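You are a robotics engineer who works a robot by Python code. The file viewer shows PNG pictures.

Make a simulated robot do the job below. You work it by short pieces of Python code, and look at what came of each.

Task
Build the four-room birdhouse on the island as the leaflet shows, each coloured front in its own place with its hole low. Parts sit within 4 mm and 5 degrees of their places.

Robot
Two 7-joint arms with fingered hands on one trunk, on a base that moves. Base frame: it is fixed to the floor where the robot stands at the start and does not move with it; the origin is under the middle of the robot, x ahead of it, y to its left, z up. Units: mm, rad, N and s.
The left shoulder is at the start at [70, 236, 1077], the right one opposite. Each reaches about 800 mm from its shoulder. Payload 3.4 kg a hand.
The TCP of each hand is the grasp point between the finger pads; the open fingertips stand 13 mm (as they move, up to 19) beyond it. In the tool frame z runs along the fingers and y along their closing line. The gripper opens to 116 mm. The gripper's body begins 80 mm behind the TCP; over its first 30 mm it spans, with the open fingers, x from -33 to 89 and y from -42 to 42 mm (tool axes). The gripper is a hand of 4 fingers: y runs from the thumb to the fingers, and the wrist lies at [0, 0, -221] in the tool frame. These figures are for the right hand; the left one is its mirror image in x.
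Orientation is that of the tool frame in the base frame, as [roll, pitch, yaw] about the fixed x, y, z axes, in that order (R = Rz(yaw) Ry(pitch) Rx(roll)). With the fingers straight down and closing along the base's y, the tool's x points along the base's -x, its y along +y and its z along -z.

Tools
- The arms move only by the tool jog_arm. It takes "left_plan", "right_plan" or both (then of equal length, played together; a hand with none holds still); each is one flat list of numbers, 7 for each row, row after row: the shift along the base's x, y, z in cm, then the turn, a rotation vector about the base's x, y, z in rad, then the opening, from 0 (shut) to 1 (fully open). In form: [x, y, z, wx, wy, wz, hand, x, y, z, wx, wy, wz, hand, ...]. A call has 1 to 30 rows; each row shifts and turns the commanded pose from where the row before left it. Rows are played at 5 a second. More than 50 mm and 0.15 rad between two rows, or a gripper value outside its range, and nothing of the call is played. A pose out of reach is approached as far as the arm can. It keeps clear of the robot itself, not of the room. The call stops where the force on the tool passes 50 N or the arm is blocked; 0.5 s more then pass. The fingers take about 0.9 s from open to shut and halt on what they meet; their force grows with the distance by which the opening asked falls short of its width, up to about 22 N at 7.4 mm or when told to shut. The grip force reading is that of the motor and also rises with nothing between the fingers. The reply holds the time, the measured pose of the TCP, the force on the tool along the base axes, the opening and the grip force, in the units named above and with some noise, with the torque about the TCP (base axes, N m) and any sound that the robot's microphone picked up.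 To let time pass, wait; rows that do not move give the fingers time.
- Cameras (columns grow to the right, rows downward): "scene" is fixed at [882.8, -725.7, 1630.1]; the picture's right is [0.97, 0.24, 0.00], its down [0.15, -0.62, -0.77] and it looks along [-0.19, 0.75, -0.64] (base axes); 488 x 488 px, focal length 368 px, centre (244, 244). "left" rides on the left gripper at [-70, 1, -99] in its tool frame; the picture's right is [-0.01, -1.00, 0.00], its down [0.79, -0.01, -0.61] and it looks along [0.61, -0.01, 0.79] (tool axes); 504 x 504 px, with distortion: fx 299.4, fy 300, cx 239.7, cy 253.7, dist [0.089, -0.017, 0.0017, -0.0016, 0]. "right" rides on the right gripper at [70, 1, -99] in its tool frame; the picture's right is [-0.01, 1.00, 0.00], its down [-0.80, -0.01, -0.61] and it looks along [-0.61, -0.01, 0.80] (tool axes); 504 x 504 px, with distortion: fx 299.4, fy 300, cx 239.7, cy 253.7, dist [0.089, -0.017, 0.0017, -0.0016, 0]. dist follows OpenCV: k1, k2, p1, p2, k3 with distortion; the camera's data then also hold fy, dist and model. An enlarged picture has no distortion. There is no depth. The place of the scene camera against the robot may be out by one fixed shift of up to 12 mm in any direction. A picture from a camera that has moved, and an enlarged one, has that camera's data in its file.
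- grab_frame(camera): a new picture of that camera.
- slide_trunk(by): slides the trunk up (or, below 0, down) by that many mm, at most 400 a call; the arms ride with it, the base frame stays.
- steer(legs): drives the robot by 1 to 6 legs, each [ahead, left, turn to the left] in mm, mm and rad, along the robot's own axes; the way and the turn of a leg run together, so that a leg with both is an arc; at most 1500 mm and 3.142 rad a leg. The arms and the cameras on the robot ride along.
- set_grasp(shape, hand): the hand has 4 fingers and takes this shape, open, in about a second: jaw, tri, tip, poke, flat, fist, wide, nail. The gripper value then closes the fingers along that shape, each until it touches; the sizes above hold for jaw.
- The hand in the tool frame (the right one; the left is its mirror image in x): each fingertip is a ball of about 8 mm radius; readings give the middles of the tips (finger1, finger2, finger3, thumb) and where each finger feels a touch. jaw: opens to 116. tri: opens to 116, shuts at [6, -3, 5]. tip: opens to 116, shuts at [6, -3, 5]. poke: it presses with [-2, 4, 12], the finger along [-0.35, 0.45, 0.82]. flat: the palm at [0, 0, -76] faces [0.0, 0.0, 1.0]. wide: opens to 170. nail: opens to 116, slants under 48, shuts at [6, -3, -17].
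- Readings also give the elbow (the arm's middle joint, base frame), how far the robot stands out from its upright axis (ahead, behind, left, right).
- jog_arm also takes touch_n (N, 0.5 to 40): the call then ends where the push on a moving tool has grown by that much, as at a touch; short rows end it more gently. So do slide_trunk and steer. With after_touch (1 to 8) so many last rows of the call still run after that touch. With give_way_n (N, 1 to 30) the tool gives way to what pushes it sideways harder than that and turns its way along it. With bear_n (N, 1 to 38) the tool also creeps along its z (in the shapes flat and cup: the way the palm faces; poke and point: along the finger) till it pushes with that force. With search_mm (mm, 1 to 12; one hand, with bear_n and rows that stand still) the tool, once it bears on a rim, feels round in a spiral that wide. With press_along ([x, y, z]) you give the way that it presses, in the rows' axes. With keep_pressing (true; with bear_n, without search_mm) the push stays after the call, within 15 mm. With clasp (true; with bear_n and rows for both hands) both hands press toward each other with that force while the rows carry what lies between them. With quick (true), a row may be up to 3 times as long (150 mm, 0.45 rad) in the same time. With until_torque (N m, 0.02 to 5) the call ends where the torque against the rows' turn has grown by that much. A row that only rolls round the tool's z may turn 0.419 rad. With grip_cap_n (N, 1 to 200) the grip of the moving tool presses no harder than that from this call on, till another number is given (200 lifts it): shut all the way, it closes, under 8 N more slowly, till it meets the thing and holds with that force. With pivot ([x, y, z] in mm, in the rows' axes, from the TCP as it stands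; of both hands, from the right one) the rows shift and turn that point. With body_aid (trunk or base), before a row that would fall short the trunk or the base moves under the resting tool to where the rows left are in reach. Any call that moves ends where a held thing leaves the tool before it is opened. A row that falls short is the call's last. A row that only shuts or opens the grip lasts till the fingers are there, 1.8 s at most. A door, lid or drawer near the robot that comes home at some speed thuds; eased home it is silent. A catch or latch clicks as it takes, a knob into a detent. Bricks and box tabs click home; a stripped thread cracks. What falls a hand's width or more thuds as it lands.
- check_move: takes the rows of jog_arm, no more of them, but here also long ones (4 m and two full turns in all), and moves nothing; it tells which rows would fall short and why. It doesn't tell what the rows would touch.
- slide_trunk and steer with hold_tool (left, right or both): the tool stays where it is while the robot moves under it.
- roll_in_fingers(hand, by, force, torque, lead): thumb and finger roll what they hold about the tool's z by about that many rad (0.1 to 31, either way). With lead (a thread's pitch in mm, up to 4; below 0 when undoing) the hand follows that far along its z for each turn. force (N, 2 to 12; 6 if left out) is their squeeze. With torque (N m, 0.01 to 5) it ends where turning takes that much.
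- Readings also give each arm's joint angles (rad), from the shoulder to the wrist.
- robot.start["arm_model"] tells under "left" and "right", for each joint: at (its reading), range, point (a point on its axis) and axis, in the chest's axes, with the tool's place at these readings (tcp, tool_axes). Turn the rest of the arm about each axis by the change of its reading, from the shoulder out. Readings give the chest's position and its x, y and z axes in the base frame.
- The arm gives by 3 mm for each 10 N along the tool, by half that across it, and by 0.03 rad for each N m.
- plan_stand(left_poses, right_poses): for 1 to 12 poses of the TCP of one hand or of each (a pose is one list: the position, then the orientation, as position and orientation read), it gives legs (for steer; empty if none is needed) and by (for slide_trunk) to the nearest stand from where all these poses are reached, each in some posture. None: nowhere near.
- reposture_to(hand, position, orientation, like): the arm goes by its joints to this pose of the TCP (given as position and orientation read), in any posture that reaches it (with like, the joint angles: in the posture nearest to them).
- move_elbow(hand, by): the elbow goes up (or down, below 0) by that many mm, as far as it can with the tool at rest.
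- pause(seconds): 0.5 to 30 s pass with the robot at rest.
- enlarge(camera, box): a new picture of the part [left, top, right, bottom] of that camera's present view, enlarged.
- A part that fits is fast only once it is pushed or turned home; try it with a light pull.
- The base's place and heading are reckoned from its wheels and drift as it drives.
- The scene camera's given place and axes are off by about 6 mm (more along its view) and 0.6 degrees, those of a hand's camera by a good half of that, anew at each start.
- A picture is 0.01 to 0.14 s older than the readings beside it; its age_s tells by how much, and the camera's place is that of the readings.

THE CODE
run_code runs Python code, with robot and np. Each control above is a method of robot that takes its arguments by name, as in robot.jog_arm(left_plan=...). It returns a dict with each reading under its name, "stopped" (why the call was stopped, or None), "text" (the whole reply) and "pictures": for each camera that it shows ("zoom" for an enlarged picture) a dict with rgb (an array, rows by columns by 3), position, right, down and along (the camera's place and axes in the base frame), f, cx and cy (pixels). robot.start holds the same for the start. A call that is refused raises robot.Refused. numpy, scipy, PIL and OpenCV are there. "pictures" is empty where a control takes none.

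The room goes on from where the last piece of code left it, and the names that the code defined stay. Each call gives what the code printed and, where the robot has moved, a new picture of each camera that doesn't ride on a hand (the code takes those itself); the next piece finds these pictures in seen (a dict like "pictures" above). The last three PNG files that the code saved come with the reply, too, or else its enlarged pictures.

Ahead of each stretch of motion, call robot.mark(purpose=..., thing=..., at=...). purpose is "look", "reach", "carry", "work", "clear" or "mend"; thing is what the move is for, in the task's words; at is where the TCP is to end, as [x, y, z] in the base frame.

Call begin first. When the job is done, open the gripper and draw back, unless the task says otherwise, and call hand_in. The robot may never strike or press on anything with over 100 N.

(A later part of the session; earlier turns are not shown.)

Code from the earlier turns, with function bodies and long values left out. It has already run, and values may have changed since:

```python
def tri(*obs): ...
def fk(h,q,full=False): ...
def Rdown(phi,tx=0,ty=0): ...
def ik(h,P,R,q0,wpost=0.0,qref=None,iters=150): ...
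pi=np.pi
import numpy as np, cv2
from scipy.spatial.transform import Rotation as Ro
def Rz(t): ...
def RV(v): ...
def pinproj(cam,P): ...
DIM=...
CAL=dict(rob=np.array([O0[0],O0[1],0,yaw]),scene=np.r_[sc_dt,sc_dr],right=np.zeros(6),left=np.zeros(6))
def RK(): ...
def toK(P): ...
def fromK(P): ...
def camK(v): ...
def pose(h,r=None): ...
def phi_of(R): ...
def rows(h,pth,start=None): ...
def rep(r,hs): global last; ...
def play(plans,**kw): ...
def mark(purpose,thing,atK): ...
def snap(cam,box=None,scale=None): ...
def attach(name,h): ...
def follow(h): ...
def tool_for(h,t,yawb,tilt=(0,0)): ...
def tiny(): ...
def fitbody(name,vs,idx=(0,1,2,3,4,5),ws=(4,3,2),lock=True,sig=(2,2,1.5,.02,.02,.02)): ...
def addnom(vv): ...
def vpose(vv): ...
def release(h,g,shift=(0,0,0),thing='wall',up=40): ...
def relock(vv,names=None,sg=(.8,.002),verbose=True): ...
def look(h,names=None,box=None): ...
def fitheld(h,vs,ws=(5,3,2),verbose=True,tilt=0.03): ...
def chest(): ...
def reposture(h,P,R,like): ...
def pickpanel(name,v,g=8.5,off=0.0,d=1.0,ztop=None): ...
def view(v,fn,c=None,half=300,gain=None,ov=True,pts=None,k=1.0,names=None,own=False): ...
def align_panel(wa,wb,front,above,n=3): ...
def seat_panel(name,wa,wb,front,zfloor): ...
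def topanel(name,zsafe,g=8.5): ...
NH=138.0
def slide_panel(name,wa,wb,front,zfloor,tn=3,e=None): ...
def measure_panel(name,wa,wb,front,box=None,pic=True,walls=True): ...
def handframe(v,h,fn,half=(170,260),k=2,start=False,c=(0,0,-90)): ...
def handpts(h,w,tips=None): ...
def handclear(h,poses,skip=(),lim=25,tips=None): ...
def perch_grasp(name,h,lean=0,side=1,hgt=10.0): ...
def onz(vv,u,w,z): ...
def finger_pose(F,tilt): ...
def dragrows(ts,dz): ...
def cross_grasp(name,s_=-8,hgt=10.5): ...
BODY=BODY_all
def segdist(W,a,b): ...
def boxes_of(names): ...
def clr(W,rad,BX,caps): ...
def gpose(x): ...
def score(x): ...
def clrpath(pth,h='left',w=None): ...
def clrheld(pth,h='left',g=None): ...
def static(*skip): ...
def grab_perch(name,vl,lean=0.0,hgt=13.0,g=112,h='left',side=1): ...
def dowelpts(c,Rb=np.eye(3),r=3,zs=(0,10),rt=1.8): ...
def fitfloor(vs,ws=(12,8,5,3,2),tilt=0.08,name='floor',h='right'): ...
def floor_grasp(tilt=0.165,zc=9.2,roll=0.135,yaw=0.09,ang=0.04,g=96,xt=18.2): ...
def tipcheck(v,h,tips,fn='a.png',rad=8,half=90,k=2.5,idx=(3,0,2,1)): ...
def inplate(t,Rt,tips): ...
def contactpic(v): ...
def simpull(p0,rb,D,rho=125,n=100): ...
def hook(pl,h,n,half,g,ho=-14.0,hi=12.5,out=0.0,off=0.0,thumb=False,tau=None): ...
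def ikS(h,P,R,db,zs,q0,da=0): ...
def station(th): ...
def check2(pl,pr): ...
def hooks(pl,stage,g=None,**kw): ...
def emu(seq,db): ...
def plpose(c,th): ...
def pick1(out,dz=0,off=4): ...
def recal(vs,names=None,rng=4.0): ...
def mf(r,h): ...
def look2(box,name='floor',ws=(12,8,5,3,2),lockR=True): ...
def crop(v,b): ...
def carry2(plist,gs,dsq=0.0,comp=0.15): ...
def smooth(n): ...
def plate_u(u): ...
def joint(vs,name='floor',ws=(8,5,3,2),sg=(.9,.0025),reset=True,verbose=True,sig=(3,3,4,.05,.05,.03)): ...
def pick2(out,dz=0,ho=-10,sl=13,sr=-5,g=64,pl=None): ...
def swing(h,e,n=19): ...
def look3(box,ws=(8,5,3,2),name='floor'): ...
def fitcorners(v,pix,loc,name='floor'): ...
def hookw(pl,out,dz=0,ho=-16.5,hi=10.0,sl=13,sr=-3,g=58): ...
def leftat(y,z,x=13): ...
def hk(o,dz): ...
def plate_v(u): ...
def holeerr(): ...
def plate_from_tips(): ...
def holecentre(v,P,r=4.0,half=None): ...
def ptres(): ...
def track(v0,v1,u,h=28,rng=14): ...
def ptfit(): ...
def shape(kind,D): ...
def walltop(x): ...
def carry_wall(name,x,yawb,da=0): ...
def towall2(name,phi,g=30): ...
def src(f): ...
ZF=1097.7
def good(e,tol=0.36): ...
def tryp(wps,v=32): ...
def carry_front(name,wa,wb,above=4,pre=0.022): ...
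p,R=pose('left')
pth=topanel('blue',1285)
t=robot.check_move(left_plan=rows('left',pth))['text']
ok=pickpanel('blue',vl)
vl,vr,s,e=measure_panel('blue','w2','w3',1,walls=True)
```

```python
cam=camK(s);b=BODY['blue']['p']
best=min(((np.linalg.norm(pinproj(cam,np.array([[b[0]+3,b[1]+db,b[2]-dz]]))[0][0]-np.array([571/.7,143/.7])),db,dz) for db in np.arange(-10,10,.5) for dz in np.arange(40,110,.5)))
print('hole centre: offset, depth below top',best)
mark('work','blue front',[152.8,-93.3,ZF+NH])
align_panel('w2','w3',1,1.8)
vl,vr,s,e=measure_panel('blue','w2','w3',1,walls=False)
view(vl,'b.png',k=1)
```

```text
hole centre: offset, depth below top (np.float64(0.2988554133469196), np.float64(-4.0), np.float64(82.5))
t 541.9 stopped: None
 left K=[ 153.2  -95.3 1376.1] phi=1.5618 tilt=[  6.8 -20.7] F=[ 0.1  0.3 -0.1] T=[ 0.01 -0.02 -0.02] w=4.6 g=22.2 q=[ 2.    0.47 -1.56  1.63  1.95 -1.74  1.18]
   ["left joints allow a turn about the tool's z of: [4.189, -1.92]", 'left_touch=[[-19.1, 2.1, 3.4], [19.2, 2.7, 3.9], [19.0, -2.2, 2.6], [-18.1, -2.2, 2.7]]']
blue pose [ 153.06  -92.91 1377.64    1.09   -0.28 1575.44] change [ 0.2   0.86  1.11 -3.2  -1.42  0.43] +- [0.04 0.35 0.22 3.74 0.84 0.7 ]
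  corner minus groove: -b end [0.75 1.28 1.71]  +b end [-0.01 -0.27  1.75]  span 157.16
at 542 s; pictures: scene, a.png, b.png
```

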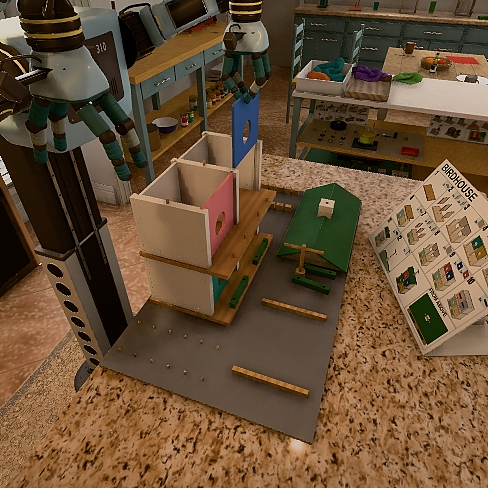

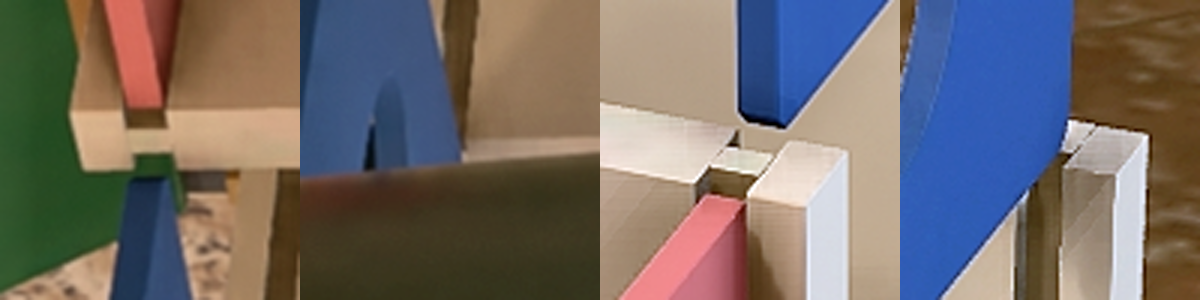

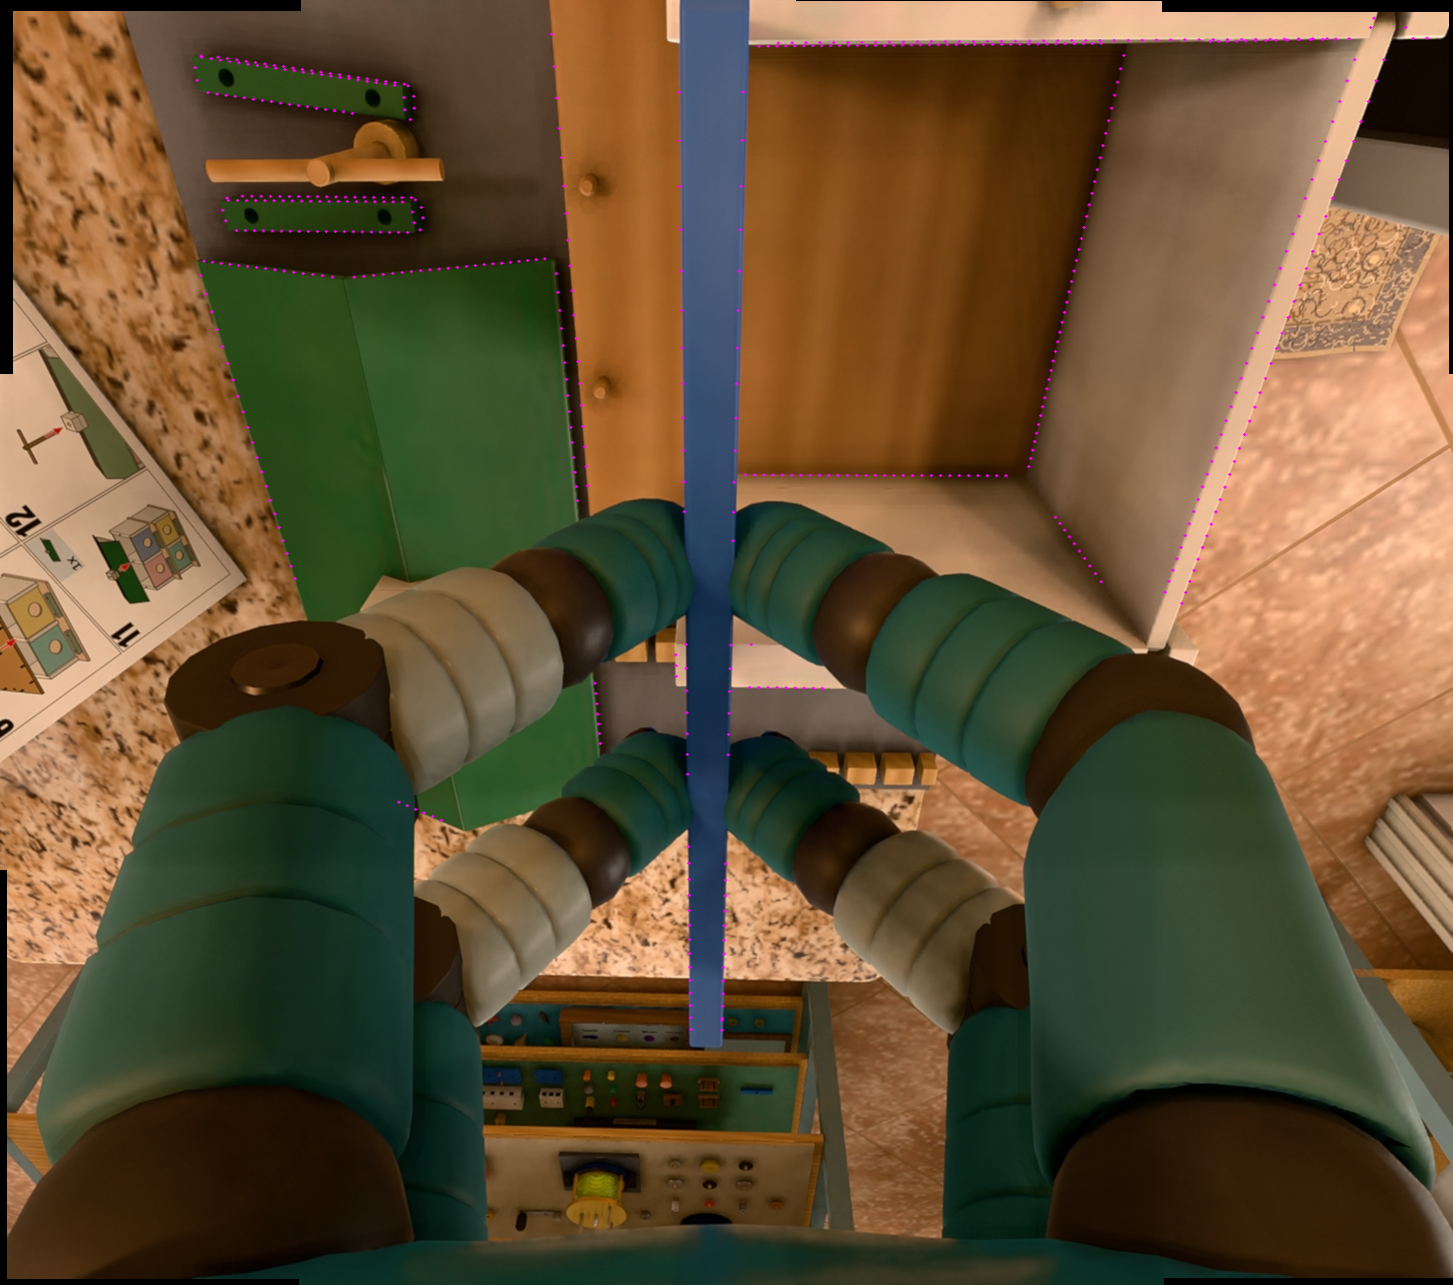

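```python
p,R=pose('left')
r=play({'left':[(p+[-0.4,-0.5,-0.9],RV([0,0,-0.002])@R,0)]*2});follow('left')
vl,vr,s,e=measure_panel('blue','w2','w3',1,walls=False)
if good(e,0.40):
    h=slide_panel('blue','w2','w3',1,ZF)
```

```text
t 542.5 stopped: None
 left K=[ 152.5  -95.6 1375.8] phi=1.5608 tilt=[  4.8 -22.6] F=[ 0.3 -1.  -0.8] T=[-0.02  0.01 -0.03] w=4.6 g=22.2 q=[ 2.    0.48 -1.56  1.64  1.95 -1.74  1.18]
   ["left joints allow a turn about the tool's z of: [4.189, -1.92]", 'left_touch=[[-19.2, 3.2, 3.0], [18.8, 3.1, 4.2], [19.0, -3.0, 3.5], [-18.3, -3.1, 3.4]]']
blue pose [ 151.59  -92.41 1376.5    -1.33   -3.57 1575.42] change [-0.69  0.78 -0.83 -0.4  -1.31  0.99] +- [0.04 0.37 0.24 3.97 0.89 0.72]
  corner minus groove: -b end [-0.27  1.44  0.77]  +b end [-1.03 -0.1   0.43]  span 157.16
at 542 s; pictures: scene, a.png
```

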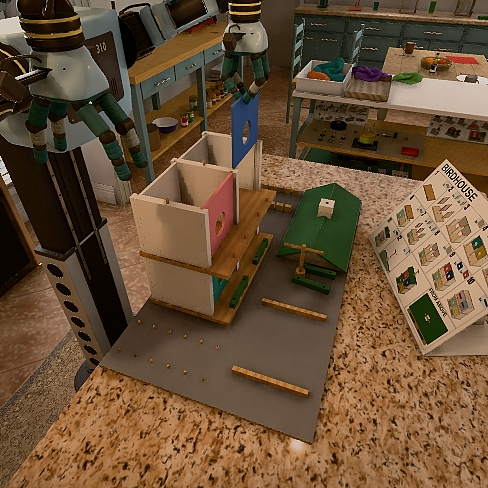

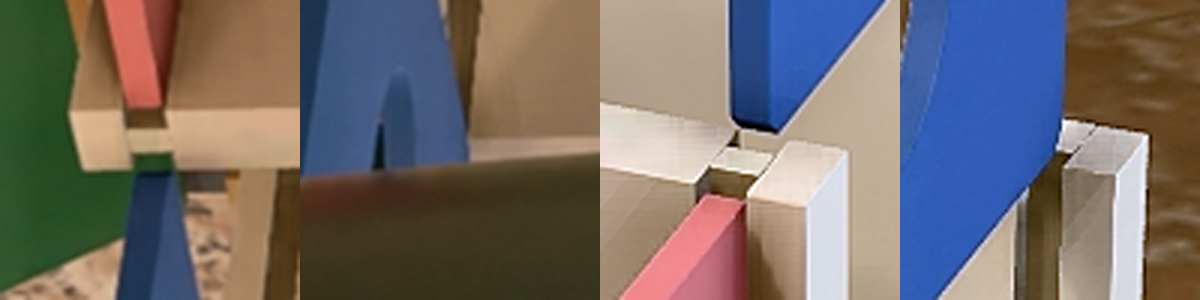

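```python
p,R=pose('left')
r=play({'left':[(p+[0.55,-0.6,0.0],RV([0,0,-0.001])@R,0)]*2});follow('left')
vl,vr,s,e=measure_panel('blue','w2','w3',1,walls=False)
if good(e,0.42):
    h=slide_panel('blue','w2','w3',1,ZF)
```

```text
t 543.0 stopped: None
 left K=[ 154.5  -95.4 1373.9] phi=1.5628 tilt=[  4.8 -19.6] F=[ 0.1 -0.2 -0.2] T=[0.01 0.03 0.  ] w=4.6 g=21.9 q=[ 2.    0.47 -1.56  1.64  1.94 -1.74  1.18]
   ["left joints allow a turn about the tool's z of: [4.189, -1.92]", 'left_touch=[[-18.8, 3.0, 3.1], [19.5, 2.9, 4.3], [18.8, -3.0, 2.7], [-17.9, -2.2, 2.4]]']
blue pose [ 152.36  -93.7  1376.03    0.12    0.63 1574.65] change [-1.32 -1.5   1.43  1.41  1.2  -2.79] +- [0.04 0.35 0.22 3.76 0.84 0.68]
  corner minus groove: -b end [-0.14  0.35  0.18]  +b end [-0.78 -1.19  0.07]  span 157.16
at 543 s; pictures: scene, a.png
```

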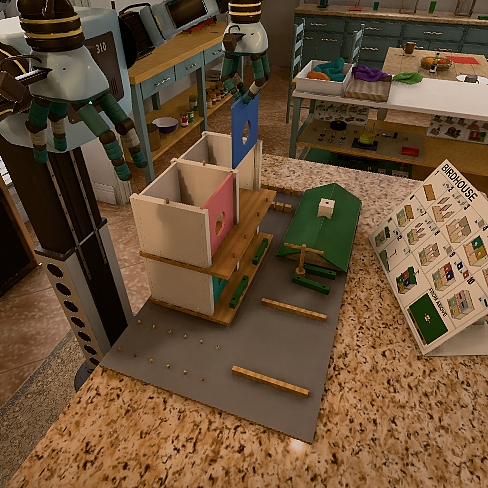

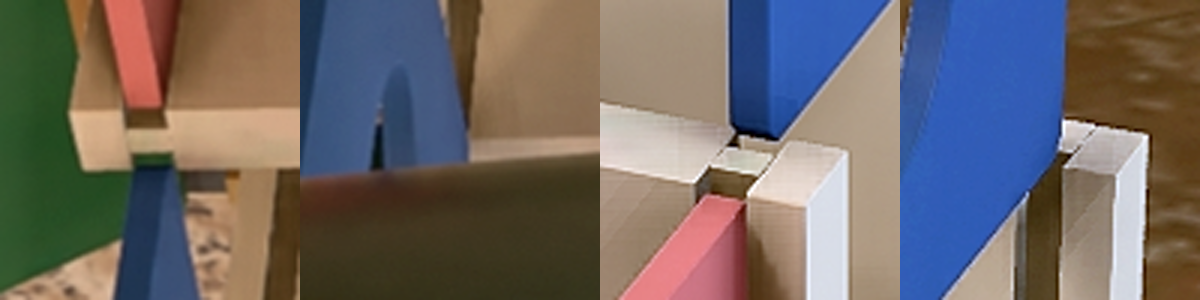

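```python
p,R=pose('left')
r=play({'left':[(p+[0.45,0.2,0.3],RV([0,0,-0.001])@R,0)]*2});follow('left')
vl,vr,s,e=measure_panel('blue','w2','w3',1,walls=False)
if good(e,0.42):
    h=slide_panel('blue','w2','w3',1,ZF)
```

```text
t 543.6 stopped: None
 left K=[ 154.8  -95.7 1376.2] phi=1.5608 tilt=[  4.8 -19.6] F=[-0.1  0.6 -0.5] T=[-0.02  0.02  0.01] w=4.6 g=22.1 q=[ 2.    0.47 -1.56  1.63  1.94 -1.74  1.18]
   ["left joints allow a turn about the tool's z of: [4.189, -1.92]", 'left_touch=[[-19.6, 2.9, 3.1], [18.4, 3.3, 4.1], [19.1, -3.2, 2.5], [-18.1, -2.5, 3.0]]']
blue pose [ 153.02  -93.84 1376.93    1.16   -0.42 1575.11] change [ 0.43  0.13 -1.4   1.04 -1.05  2.46] +- [0.04 0.35 0.22 3.68 0.84 0.68]
  corner minus groove: -b end [0.7  0.35 1.  ]  +b end [-0.01 -1.19  1.06]  span 157.16
at 544 s; pictures: scene, a.png
```

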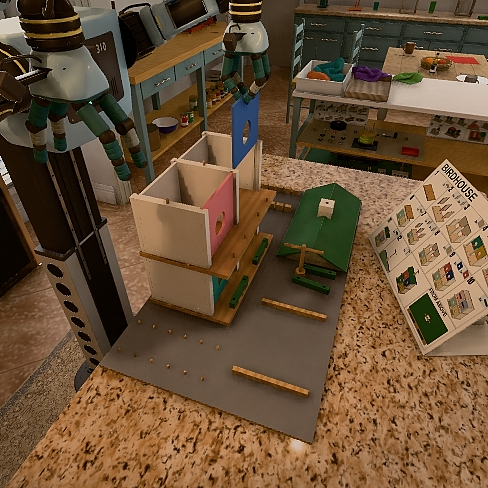

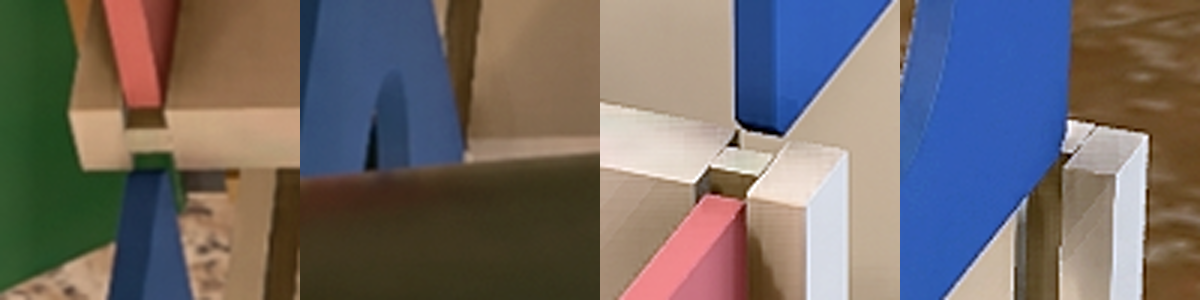

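```python
p,R=pose('left')
r=play({'left':[(p+[-0.2,0.2,-0.6],R,0),(p+[-0.25,0.2,-1.2],R,0),(p+[-0.3,0.2,-1.8],R,0)]},touch_n=3);follow('left')
vl,vr,s,e=measure_panel('blue','w2','w3',1,walls=False)
if (e[0][2]<-0.35 and e[1][2]<-0.35):
    h=slide_panel('blue','w2','w3',1,ZF)
```

```text
t 544.4 stopped: None
 left K=[ 153.8  -97.1 1373.4] phi=1.5618 tilt=[  5.8 -23.6] F=[ 0.1 -0.2  1.1] T=[-0.02 -0.   -0.01] w=4.6 g=21.5 q=[ 2.    0.47 -1.56  1.64  1.94 -1.74  1.18]
   ["left joints allow a turn about the tool's z of: [4.189, -1.92]", 'left_touch=[[-19.8, 2.5, 3.5], [19.4, 2.7, 3.9], [18.6, -3.1, 3.6], [-17.8, -2.7, 3.1]]']
blue pose [ 152.7   -92.83 1375.47   -5.34   -4.23 1575.21] change [ 0.64  2.42  1.34 -7.47  0.19 -0.88] +- [0.04 0.36 0.23 3.86 0.88 0.7 ]
  corner minus groove: -b end [0.91 0.47 0.05]  +b end [ 0.19 -1.08 -0.91]  span 157.16
at 544 s; pictures: scene, a.png
```

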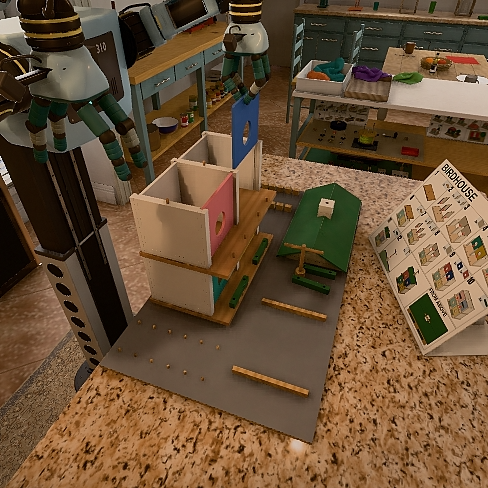

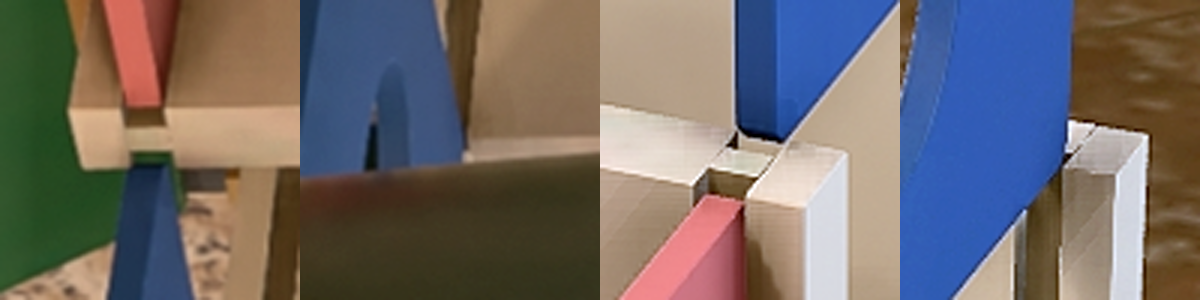

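```python
p,R=pose('left')
r=play({'left':[(p+[-0.4,0,0.2],RV([0,0,-0.005])@R,0)]*2});follow('left')
vl,vr,s,e=measure_panel('blue','w2','w3',1,walls=False)
if all(x[2]<-0.35 or abs(x[0])<0.36 for x in e):
    h=slide_panel('blue','w2','w3',1,ZF)
```

```text
t 545.3 stopped: None
 left K=[ 152.8  -95.  1373.3] phi=1.5528 tilt=[  5.6 -21.7] F=[ 0.9 -0.6 -1.5] T=[-0.03 -0.03  0.04] w=4.6 g=21.8 q=[ 2.    0.48 -1.56  1.64  1.94 -1.74  1.17]
   ["left joints allow a turn about the tool's z of: [4.189, -1.92]", 'left_touch=[[-19.4, 2.9, 3.7], [19.2, 2.7, 3.7], [18.6, -2.4, 2.9], [-17.7, -2.7, 3.5]]']
blue pose [ 152.05  -93.2  1374.75   -1.2    -4.24 1566.86] change [ 0.33 -2.48 -0.62  4.15 -2.05  0.63] +- [0.04 0.34 0.22 3.7  0.86 0.69]
  corner minus groove: -b end [-0.38  0.67 -1.  ]  +b end [ 0.19 -0.88 -1.31]  span 157.16
t 552.2 stopped: stopped in row 30 (left hand): the force on the tool changed by as much as was asked; the commanded pose now lies on the row's line, as far along as the tool got
 left K=[ 153.2  -96.5 1234.1] phi=1.5528 tilt=[  5.6 -21.7] F=[-0.3 -0.3  0.9] T=[-0.02 -0.   -0.01] w=4.6 g=21.9 q=[ 1.78  0.52 -1.71  1.8   1.72 -1.49  1.24]
   ["left joints allow a turn about the tool's z of: [4.189, -1.745]", 'left_touch=[[-19.4, 2.7, 2.7], [18.8, 3.2, 3.5], [19.1, -3.1, 3.8], [-18.3, -2.6, 3.5]]']
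  height over seat -0.14
at 552 s; pictures: scene, a.png
```

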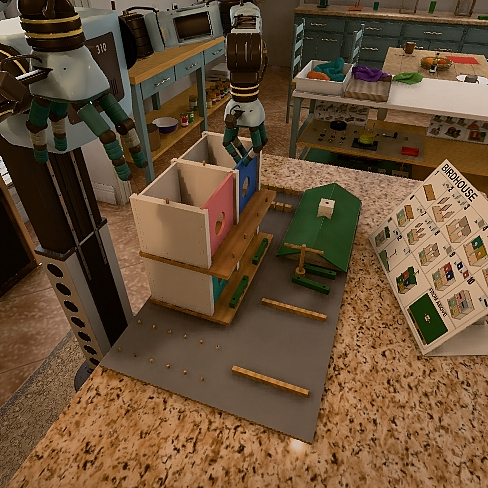

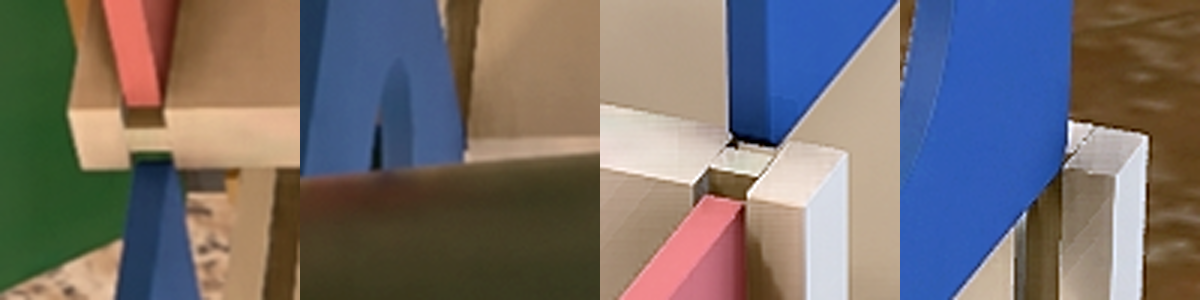

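```python
vl,vr,s,e=measure_panel('blue','w2','w3',1,walls=False)
assert abs(BODY['blue']['p'][2]-(ZF+NH))<1.5
seat_panel('blue','w2','w3',1,ZF)
release('left',20,thing='blue front')
print(last.get('left_touch'))
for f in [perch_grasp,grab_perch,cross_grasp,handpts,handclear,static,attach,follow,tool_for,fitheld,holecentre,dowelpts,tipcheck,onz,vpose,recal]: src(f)
print(DIM)
tiny()
```

```text
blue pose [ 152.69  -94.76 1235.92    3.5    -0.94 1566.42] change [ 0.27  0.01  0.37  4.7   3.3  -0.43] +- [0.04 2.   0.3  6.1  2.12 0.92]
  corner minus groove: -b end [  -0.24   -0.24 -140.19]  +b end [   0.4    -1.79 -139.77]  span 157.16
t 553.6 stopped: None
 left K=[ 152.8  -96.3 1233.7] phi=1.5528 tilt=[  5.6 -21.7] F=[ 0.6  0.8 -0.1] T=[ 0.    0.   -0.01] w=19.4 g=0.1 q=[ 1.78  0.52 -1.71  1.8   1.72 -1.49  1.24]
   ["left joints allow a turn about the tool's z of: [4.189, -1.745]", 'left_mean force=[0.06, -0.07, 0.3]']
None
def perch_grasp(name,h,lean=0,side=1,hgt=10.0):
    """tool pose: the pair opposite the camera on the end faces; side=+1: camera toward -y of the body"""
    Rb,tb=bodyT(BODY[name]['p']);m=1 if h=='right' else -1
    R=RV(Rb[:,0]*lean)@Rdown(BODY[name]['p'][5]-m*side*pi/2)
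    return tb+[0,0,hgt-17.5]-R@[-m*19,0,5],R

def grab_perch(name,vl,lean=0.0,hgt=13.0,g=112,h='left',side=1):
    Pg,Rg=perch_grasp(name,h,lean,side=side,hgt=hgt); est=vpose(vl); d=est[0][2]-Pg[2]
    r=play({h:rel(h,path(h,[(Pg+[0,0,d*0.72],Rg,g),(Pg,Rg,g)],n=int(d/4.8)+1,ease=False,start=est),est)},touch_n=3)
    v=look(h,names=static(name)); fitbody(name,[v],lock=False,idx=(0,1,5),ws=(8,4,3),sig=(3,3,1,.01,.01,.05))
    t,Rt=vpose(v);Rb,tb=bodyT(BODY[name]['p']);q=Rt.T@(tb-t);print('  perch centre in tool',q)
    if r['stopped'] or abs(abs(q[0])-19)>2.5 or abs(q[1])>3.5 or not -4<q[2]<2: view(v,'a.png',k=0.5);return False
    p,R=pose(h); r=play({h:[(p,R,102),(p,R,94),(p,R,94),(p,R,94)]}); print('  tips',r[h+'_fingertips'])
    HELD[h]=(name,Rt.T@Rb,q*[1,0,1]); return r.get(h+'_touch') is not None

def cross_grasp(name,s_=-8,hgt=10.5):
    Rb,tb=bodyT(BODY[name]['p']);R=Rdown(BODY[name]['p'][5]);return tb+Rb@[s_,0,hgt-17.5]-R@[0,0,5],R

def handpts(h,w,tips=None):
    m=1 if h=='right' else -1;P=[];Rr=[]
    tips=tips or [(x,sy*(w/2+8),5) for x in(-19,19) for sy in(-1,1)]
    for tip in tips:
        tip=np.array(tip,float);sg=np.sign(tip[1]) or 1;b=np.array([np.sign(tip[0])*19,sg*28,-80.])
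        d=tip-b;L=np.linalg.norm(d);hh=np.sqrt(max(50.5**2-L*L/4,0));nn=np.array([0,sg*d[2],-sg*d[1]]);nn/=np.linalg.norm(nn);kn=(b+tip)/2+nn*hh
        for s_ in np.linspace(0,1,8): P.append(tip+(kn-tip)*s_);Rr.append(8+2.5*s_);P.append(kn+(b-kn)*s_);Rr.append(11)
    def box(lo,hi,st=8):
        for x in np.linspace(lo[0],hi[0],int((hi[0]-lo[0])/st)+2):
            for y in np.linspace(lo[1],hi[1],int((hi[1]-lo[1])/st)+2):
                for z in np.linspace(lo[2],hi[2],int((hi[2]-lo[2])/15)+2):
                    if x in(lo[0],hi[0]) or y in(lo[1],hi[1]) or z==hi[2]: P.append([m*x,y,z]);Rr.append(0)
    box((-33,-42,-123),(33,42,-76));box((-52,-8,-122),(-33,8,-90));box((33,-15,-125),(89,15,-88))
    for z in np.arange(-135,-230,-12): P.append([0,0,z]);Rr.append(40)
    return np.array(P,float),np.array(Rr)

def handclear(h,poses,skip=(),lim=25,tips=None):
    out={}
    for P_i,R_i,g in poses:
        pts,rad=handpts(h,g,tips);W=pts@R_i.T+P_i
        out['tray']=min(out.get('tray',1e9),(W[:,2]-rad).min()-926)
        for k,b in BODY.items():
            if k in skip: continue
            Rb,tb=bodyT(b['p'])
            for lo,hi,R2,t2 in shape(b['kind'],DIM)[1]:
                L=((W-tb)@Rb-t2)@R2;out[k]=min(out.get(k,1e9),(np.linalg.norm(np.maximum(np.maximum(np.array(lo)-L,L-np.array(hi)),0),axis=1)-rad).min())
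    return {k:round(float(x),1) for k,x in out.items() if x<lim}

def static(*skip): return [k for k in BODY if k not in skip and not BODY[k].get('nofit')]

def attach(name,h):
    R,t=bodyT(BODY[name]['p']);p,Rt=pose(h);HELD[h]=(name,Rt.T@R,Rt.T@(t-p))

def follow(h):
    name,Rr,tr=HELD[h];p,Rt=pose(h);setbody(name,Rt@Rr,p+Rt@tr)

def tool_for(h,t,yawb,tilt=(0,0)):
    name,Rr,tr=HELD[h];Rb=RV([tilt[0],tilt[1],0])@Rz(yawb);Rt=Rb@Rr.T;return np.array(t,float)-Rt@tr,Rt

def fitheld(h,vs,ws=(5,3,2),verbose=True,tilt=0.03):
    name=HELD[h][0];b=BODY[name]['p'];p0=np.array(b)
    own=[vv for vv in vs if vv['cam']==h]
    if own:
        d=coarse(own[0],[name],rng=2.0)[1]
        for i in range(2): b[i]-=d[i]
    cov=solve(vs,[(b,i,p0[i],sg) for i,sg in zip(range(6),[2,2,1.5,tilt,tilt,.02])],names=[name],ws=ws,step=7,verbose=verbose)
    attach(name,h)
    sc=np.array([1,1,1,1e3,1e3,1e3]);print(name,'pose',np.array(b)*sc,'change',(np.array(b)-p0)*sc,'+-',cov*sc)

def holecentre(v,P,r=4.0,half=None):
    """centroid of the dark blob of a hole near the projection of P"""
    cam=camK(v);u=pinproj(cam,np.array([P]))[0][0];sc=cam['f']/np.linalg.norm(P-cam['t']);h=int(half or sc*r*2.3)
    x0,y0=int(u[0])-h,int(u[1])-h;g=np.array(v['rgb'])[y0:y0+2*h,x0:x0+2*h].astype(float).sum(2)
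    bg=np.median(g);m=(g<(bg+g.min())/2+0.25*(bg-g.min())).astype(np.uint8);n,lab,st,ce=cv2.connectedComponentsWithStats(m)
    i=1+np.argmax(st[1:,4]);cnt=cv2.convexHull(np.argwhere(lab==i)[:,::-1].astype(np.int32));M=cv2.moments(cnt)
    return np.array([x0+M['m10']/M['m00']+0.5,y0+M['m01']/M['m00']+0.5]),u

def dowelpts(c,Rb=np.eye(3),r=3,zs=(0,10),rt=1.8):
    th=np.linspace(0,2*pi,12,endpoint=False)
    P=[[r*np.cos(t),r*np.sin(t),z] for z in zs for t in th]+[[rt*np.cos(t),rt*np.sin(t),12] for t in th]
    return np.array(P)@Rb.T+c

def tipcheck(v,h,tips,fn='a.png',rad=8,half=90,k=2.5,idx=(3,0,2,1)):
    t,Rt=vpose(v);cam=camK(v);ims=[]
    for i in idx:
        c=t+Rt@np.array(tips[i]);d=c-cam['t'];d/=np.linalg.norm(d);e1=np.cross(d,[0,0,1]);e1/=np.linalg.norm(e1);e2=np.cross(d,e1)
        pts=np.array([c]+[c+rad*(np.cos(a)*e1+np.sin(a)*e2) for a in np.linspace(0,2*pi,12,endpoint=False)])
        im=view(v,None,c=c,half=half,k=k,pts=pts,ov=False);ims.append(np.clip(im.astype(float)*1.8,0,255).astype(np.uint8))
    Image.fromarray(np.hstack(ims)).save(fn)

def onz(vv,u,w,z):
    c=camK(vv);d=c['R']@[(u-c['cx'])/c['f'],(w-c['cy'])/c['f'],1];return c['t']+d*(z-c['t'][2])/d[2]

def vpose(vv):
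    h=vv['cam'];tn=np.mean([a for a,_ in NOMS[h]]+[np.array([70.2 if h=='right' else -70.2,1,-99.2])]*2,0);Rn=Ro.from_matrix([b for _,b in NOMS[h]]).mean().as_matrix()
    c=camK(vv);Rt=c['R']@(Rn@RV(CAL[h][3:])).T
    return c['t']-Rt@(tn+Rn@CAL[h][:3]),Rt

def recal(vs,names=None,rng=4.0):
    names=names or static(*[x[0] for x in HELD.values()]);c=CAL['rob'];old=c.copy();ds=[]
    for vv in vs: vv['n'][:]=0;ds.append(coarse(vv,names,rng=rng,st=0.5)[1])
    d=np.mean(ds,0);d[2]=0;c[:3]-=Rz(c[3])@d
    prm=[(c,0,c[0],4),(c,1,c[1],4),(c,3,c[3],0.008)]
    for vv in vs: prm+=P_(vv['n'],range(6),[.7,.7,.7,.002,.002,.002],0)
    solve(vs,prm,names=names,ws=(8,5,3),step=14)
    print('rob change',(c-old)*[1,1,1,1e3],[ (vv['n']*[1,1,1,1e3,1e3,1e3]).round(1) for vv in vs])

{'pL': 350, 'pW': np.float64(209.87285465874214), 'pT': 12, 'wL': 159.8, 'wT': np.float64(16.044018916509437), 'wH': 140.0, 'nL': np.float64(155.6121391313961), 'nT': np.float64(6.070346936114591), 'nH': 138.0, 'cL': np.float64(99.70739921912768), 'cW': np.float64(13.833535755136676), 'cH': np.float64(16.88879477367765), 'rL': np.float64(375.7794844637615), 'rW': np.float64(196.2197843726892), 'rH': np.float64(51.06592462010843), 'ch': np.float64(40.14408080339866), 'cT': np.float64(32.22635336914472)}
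at 554 s; pictures: scene, a.png, none.png
```

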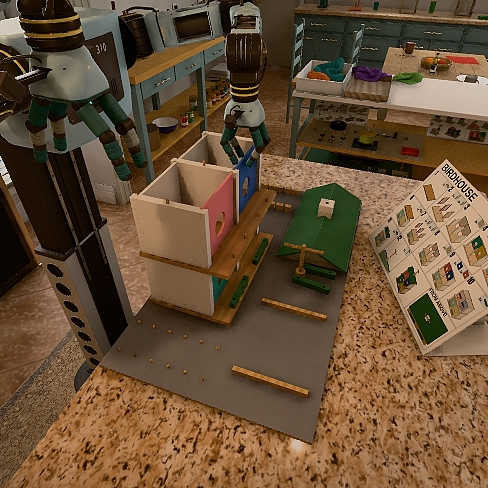

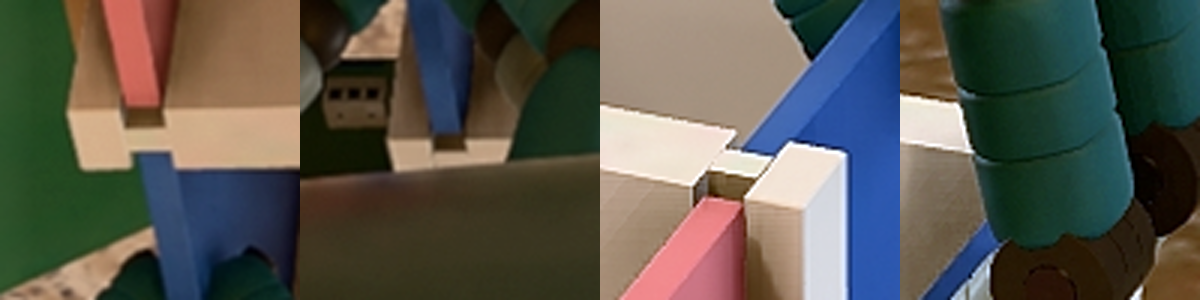

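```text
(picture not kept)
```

```python
for k in ('stands out','robot x, y, heading','chest position','chest axes','trunk travel left (down, up)','left_elbow','left_joint angles'): print(k,last[k])
print(CAL['rob'])
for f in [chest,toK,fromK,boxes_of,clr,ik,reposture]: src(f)
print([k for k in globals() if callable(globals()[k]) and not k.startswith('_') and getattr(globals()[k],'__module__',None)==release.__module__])
print(shape('roof',DIM)[1]); print(shape('T',DIM)[1])
tiny()
```

```text
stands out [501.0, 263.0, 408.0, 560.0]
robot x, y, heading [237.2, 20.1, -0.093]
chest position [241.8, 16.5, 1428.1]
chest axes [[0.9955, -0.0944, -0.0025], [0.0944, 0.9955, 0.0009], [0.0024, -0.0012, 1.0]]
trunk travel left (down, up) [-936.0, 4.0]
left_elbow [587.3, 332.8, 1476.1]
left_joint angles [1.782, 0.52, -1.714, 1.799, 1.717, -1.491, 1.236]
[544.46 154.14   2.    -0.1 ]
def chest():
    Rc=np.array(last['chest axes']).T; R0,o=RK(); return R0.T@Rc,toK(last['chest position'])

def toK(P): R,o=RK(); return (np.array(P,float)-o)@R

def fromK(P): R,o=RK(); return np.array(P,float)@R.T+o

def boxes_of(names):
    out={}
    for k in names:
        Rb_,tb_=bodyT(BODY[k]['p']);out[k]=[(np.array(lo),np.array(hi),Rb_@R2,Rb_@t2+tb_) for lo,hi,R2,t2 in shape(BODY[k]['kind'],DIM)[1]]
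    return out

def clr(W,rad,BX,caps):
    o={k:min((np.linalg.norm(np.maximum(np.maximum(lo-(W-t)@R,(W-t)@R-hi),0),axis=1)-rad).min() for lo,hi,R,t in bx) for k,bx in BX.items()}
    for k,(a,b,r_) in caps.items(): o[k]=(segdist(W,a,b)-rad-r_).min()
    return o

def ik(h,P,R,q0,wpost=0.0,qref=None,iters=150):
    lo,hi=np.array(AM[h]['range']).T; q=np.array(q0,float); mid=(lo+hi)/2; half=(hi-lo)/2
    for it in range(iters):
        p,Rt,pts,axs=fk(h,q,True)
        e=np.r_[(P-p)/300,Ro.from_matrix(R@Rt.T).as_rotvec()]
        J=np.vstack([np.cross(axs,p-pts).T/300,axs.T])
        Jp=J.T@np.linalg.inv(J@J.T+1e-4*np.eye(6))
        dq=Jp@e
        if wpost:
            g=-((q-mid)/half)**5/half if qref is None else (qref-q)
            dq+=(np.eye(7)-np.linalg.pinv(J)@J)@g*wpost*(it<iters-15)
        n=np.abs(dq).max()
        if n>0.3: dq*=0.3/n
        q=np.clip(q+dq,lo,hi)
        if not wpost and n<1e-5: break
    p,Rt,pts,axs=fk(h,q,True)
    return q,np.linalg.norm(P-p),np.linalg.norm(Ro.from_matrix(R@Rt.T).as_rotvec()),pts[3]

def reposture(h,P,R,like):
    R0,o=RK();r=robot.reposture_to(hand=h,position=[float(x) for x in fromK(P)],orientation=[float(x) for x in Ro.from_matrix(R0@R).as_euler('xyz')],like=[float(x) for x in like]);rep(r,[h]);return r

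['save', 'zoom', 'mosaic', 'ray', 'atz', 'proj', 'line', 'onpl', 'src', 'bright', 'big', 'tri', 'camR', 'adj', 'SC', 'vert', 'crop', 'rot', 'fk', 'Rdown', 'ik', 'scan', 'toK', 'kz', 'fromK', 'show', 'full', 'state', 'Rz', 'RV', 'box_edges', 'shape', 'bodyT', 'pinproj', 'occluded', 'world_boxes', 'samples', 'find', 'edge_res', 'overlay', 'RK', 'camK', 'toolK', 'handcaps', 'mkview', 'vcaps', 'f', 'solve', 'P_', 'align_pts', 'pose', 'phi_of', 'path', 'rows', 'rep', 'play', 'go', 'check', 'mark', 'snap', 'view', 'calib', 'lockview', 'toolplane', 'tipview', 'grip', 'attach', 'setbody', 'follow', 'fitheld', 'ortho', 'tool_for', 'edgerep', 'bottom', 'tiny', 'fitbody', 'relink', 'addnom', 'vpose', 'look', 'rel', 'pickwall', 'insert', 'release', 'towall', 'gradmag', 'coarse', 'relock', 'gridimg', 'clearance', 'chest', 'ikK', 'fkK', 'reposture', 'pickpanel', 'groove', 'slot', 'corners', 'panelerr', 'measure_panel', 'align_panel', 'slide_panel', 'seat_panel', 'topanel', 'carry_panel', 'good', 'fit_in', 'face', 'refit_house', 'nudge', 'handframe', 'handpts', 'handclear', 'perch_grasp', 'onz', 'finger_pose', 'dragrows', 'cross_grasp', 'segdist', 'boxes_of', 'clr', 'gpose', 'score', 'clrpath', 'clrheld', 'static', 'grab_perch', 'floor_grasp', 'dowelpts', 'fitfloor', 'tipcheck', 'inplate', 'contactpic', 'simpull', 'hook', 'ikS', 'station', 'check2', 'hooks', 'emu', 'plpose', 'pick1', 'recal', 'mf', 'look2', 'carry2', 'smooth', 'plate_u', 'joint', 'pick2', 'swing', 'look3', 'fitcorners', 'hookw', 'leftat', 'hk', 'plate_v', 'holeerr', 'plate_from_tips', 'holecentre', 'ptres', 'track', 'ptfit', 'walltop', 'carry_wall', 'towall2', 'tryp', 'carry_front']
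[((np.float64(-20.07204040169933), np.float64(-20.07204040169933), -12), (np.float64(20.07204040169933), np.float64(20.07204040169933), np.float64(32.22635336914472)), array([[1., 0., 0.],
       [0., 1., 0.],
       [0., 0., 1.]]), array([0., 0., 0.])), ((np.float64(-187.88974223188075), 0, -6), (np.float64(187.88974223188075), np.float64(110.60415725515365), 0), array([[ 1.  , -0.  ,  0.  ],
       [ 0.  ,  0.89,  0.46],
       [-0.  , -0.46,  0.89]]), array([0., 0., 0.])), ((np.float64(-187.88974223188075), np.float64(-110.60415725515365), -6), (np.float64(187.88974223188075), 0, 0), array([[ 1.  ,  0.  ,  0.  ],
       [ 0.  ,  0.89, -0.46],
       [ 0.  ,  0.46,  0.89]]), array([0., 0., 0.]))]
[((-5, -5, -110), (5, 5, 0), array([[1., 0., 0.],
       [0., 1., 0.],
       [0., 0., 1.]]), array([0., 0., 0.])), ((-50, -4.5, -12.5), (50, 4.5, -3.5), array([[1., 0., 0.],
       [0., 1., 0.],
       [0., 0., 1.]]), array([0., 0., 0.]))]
at 554 s; pictures: none.png
```

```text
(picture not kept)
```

```python
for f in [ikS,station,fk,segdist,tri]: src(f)
def bpose(P,R):
    R0,o=RK();return [float(x) for x in fromK(P)]+[float(x) for x in Ro.from_matrix(R0@R).as_euler('xyz')]
P3,R3=perch_grasp('c3','left',0,side=1,hgt=13);print(P3,phi_of(R3))
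P4,R4=perch_grasp('c4','left',0,side=-1,hgt=13);print(P4,phi_of(R4))
for L in ([bpose(P3,R3)],[bpose(P4,R4)],[bpose(P3,R3),bpose(P4,R4),bpose([219,-257,1120],Rdown(pi)),bpose([219,-93,1120],Rdown(pi))]):
    try:
        r_=robot.plan_stand(left_poses=L);print(r_['text'])
    except Exception as ex: print('ERR',ex)
vr=snap('right');addnom(vr);relock(vr,verbose=False);view(vr,'a.png',ov=False)
```

```text
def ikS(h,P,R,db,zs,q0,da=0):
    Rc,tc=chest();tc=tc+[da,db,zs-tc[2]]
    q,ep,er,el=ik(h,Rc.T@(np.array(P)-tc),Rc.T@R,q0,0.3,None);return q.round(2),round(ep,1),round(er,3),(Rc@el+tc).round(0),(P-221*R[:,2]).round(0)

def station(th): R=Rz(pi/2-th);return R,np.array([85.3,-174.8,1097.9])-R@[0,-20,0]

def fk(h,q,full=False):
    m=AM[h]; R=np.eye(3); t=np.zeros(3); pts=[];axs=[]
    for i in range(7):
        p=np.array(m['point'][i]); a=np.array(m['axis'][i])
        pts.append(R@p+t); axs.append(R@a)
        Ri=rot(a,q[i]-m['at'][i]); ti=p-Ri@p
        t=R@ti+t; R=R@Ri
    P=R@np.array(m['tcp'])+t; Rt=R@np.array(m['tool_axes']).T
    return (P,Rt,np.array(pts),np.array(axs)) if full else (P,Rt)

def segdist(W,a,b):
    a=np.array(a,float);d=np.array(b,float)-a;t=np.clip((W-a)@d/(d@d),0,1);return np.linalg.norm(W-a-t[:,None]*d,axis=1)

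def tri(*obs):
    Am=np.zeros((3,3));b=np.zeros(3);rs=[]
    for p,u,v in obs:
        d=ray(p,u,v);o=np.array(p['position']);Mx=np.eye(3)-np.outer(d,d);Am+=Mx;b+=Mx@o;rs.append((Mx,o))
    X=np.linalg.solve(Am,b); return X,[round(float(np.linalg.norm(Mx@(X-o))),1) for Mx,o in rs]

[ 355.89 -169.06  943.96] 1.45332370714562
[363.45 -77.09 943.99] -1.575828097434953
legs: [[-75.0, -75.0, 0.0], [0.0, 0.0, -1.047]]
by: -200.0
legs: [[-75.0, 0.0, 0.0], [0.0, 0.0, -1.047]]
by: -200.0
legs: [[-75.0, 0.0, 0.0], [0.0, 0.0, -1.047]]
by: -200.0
at 554 s; pictures: scene, a.png
```

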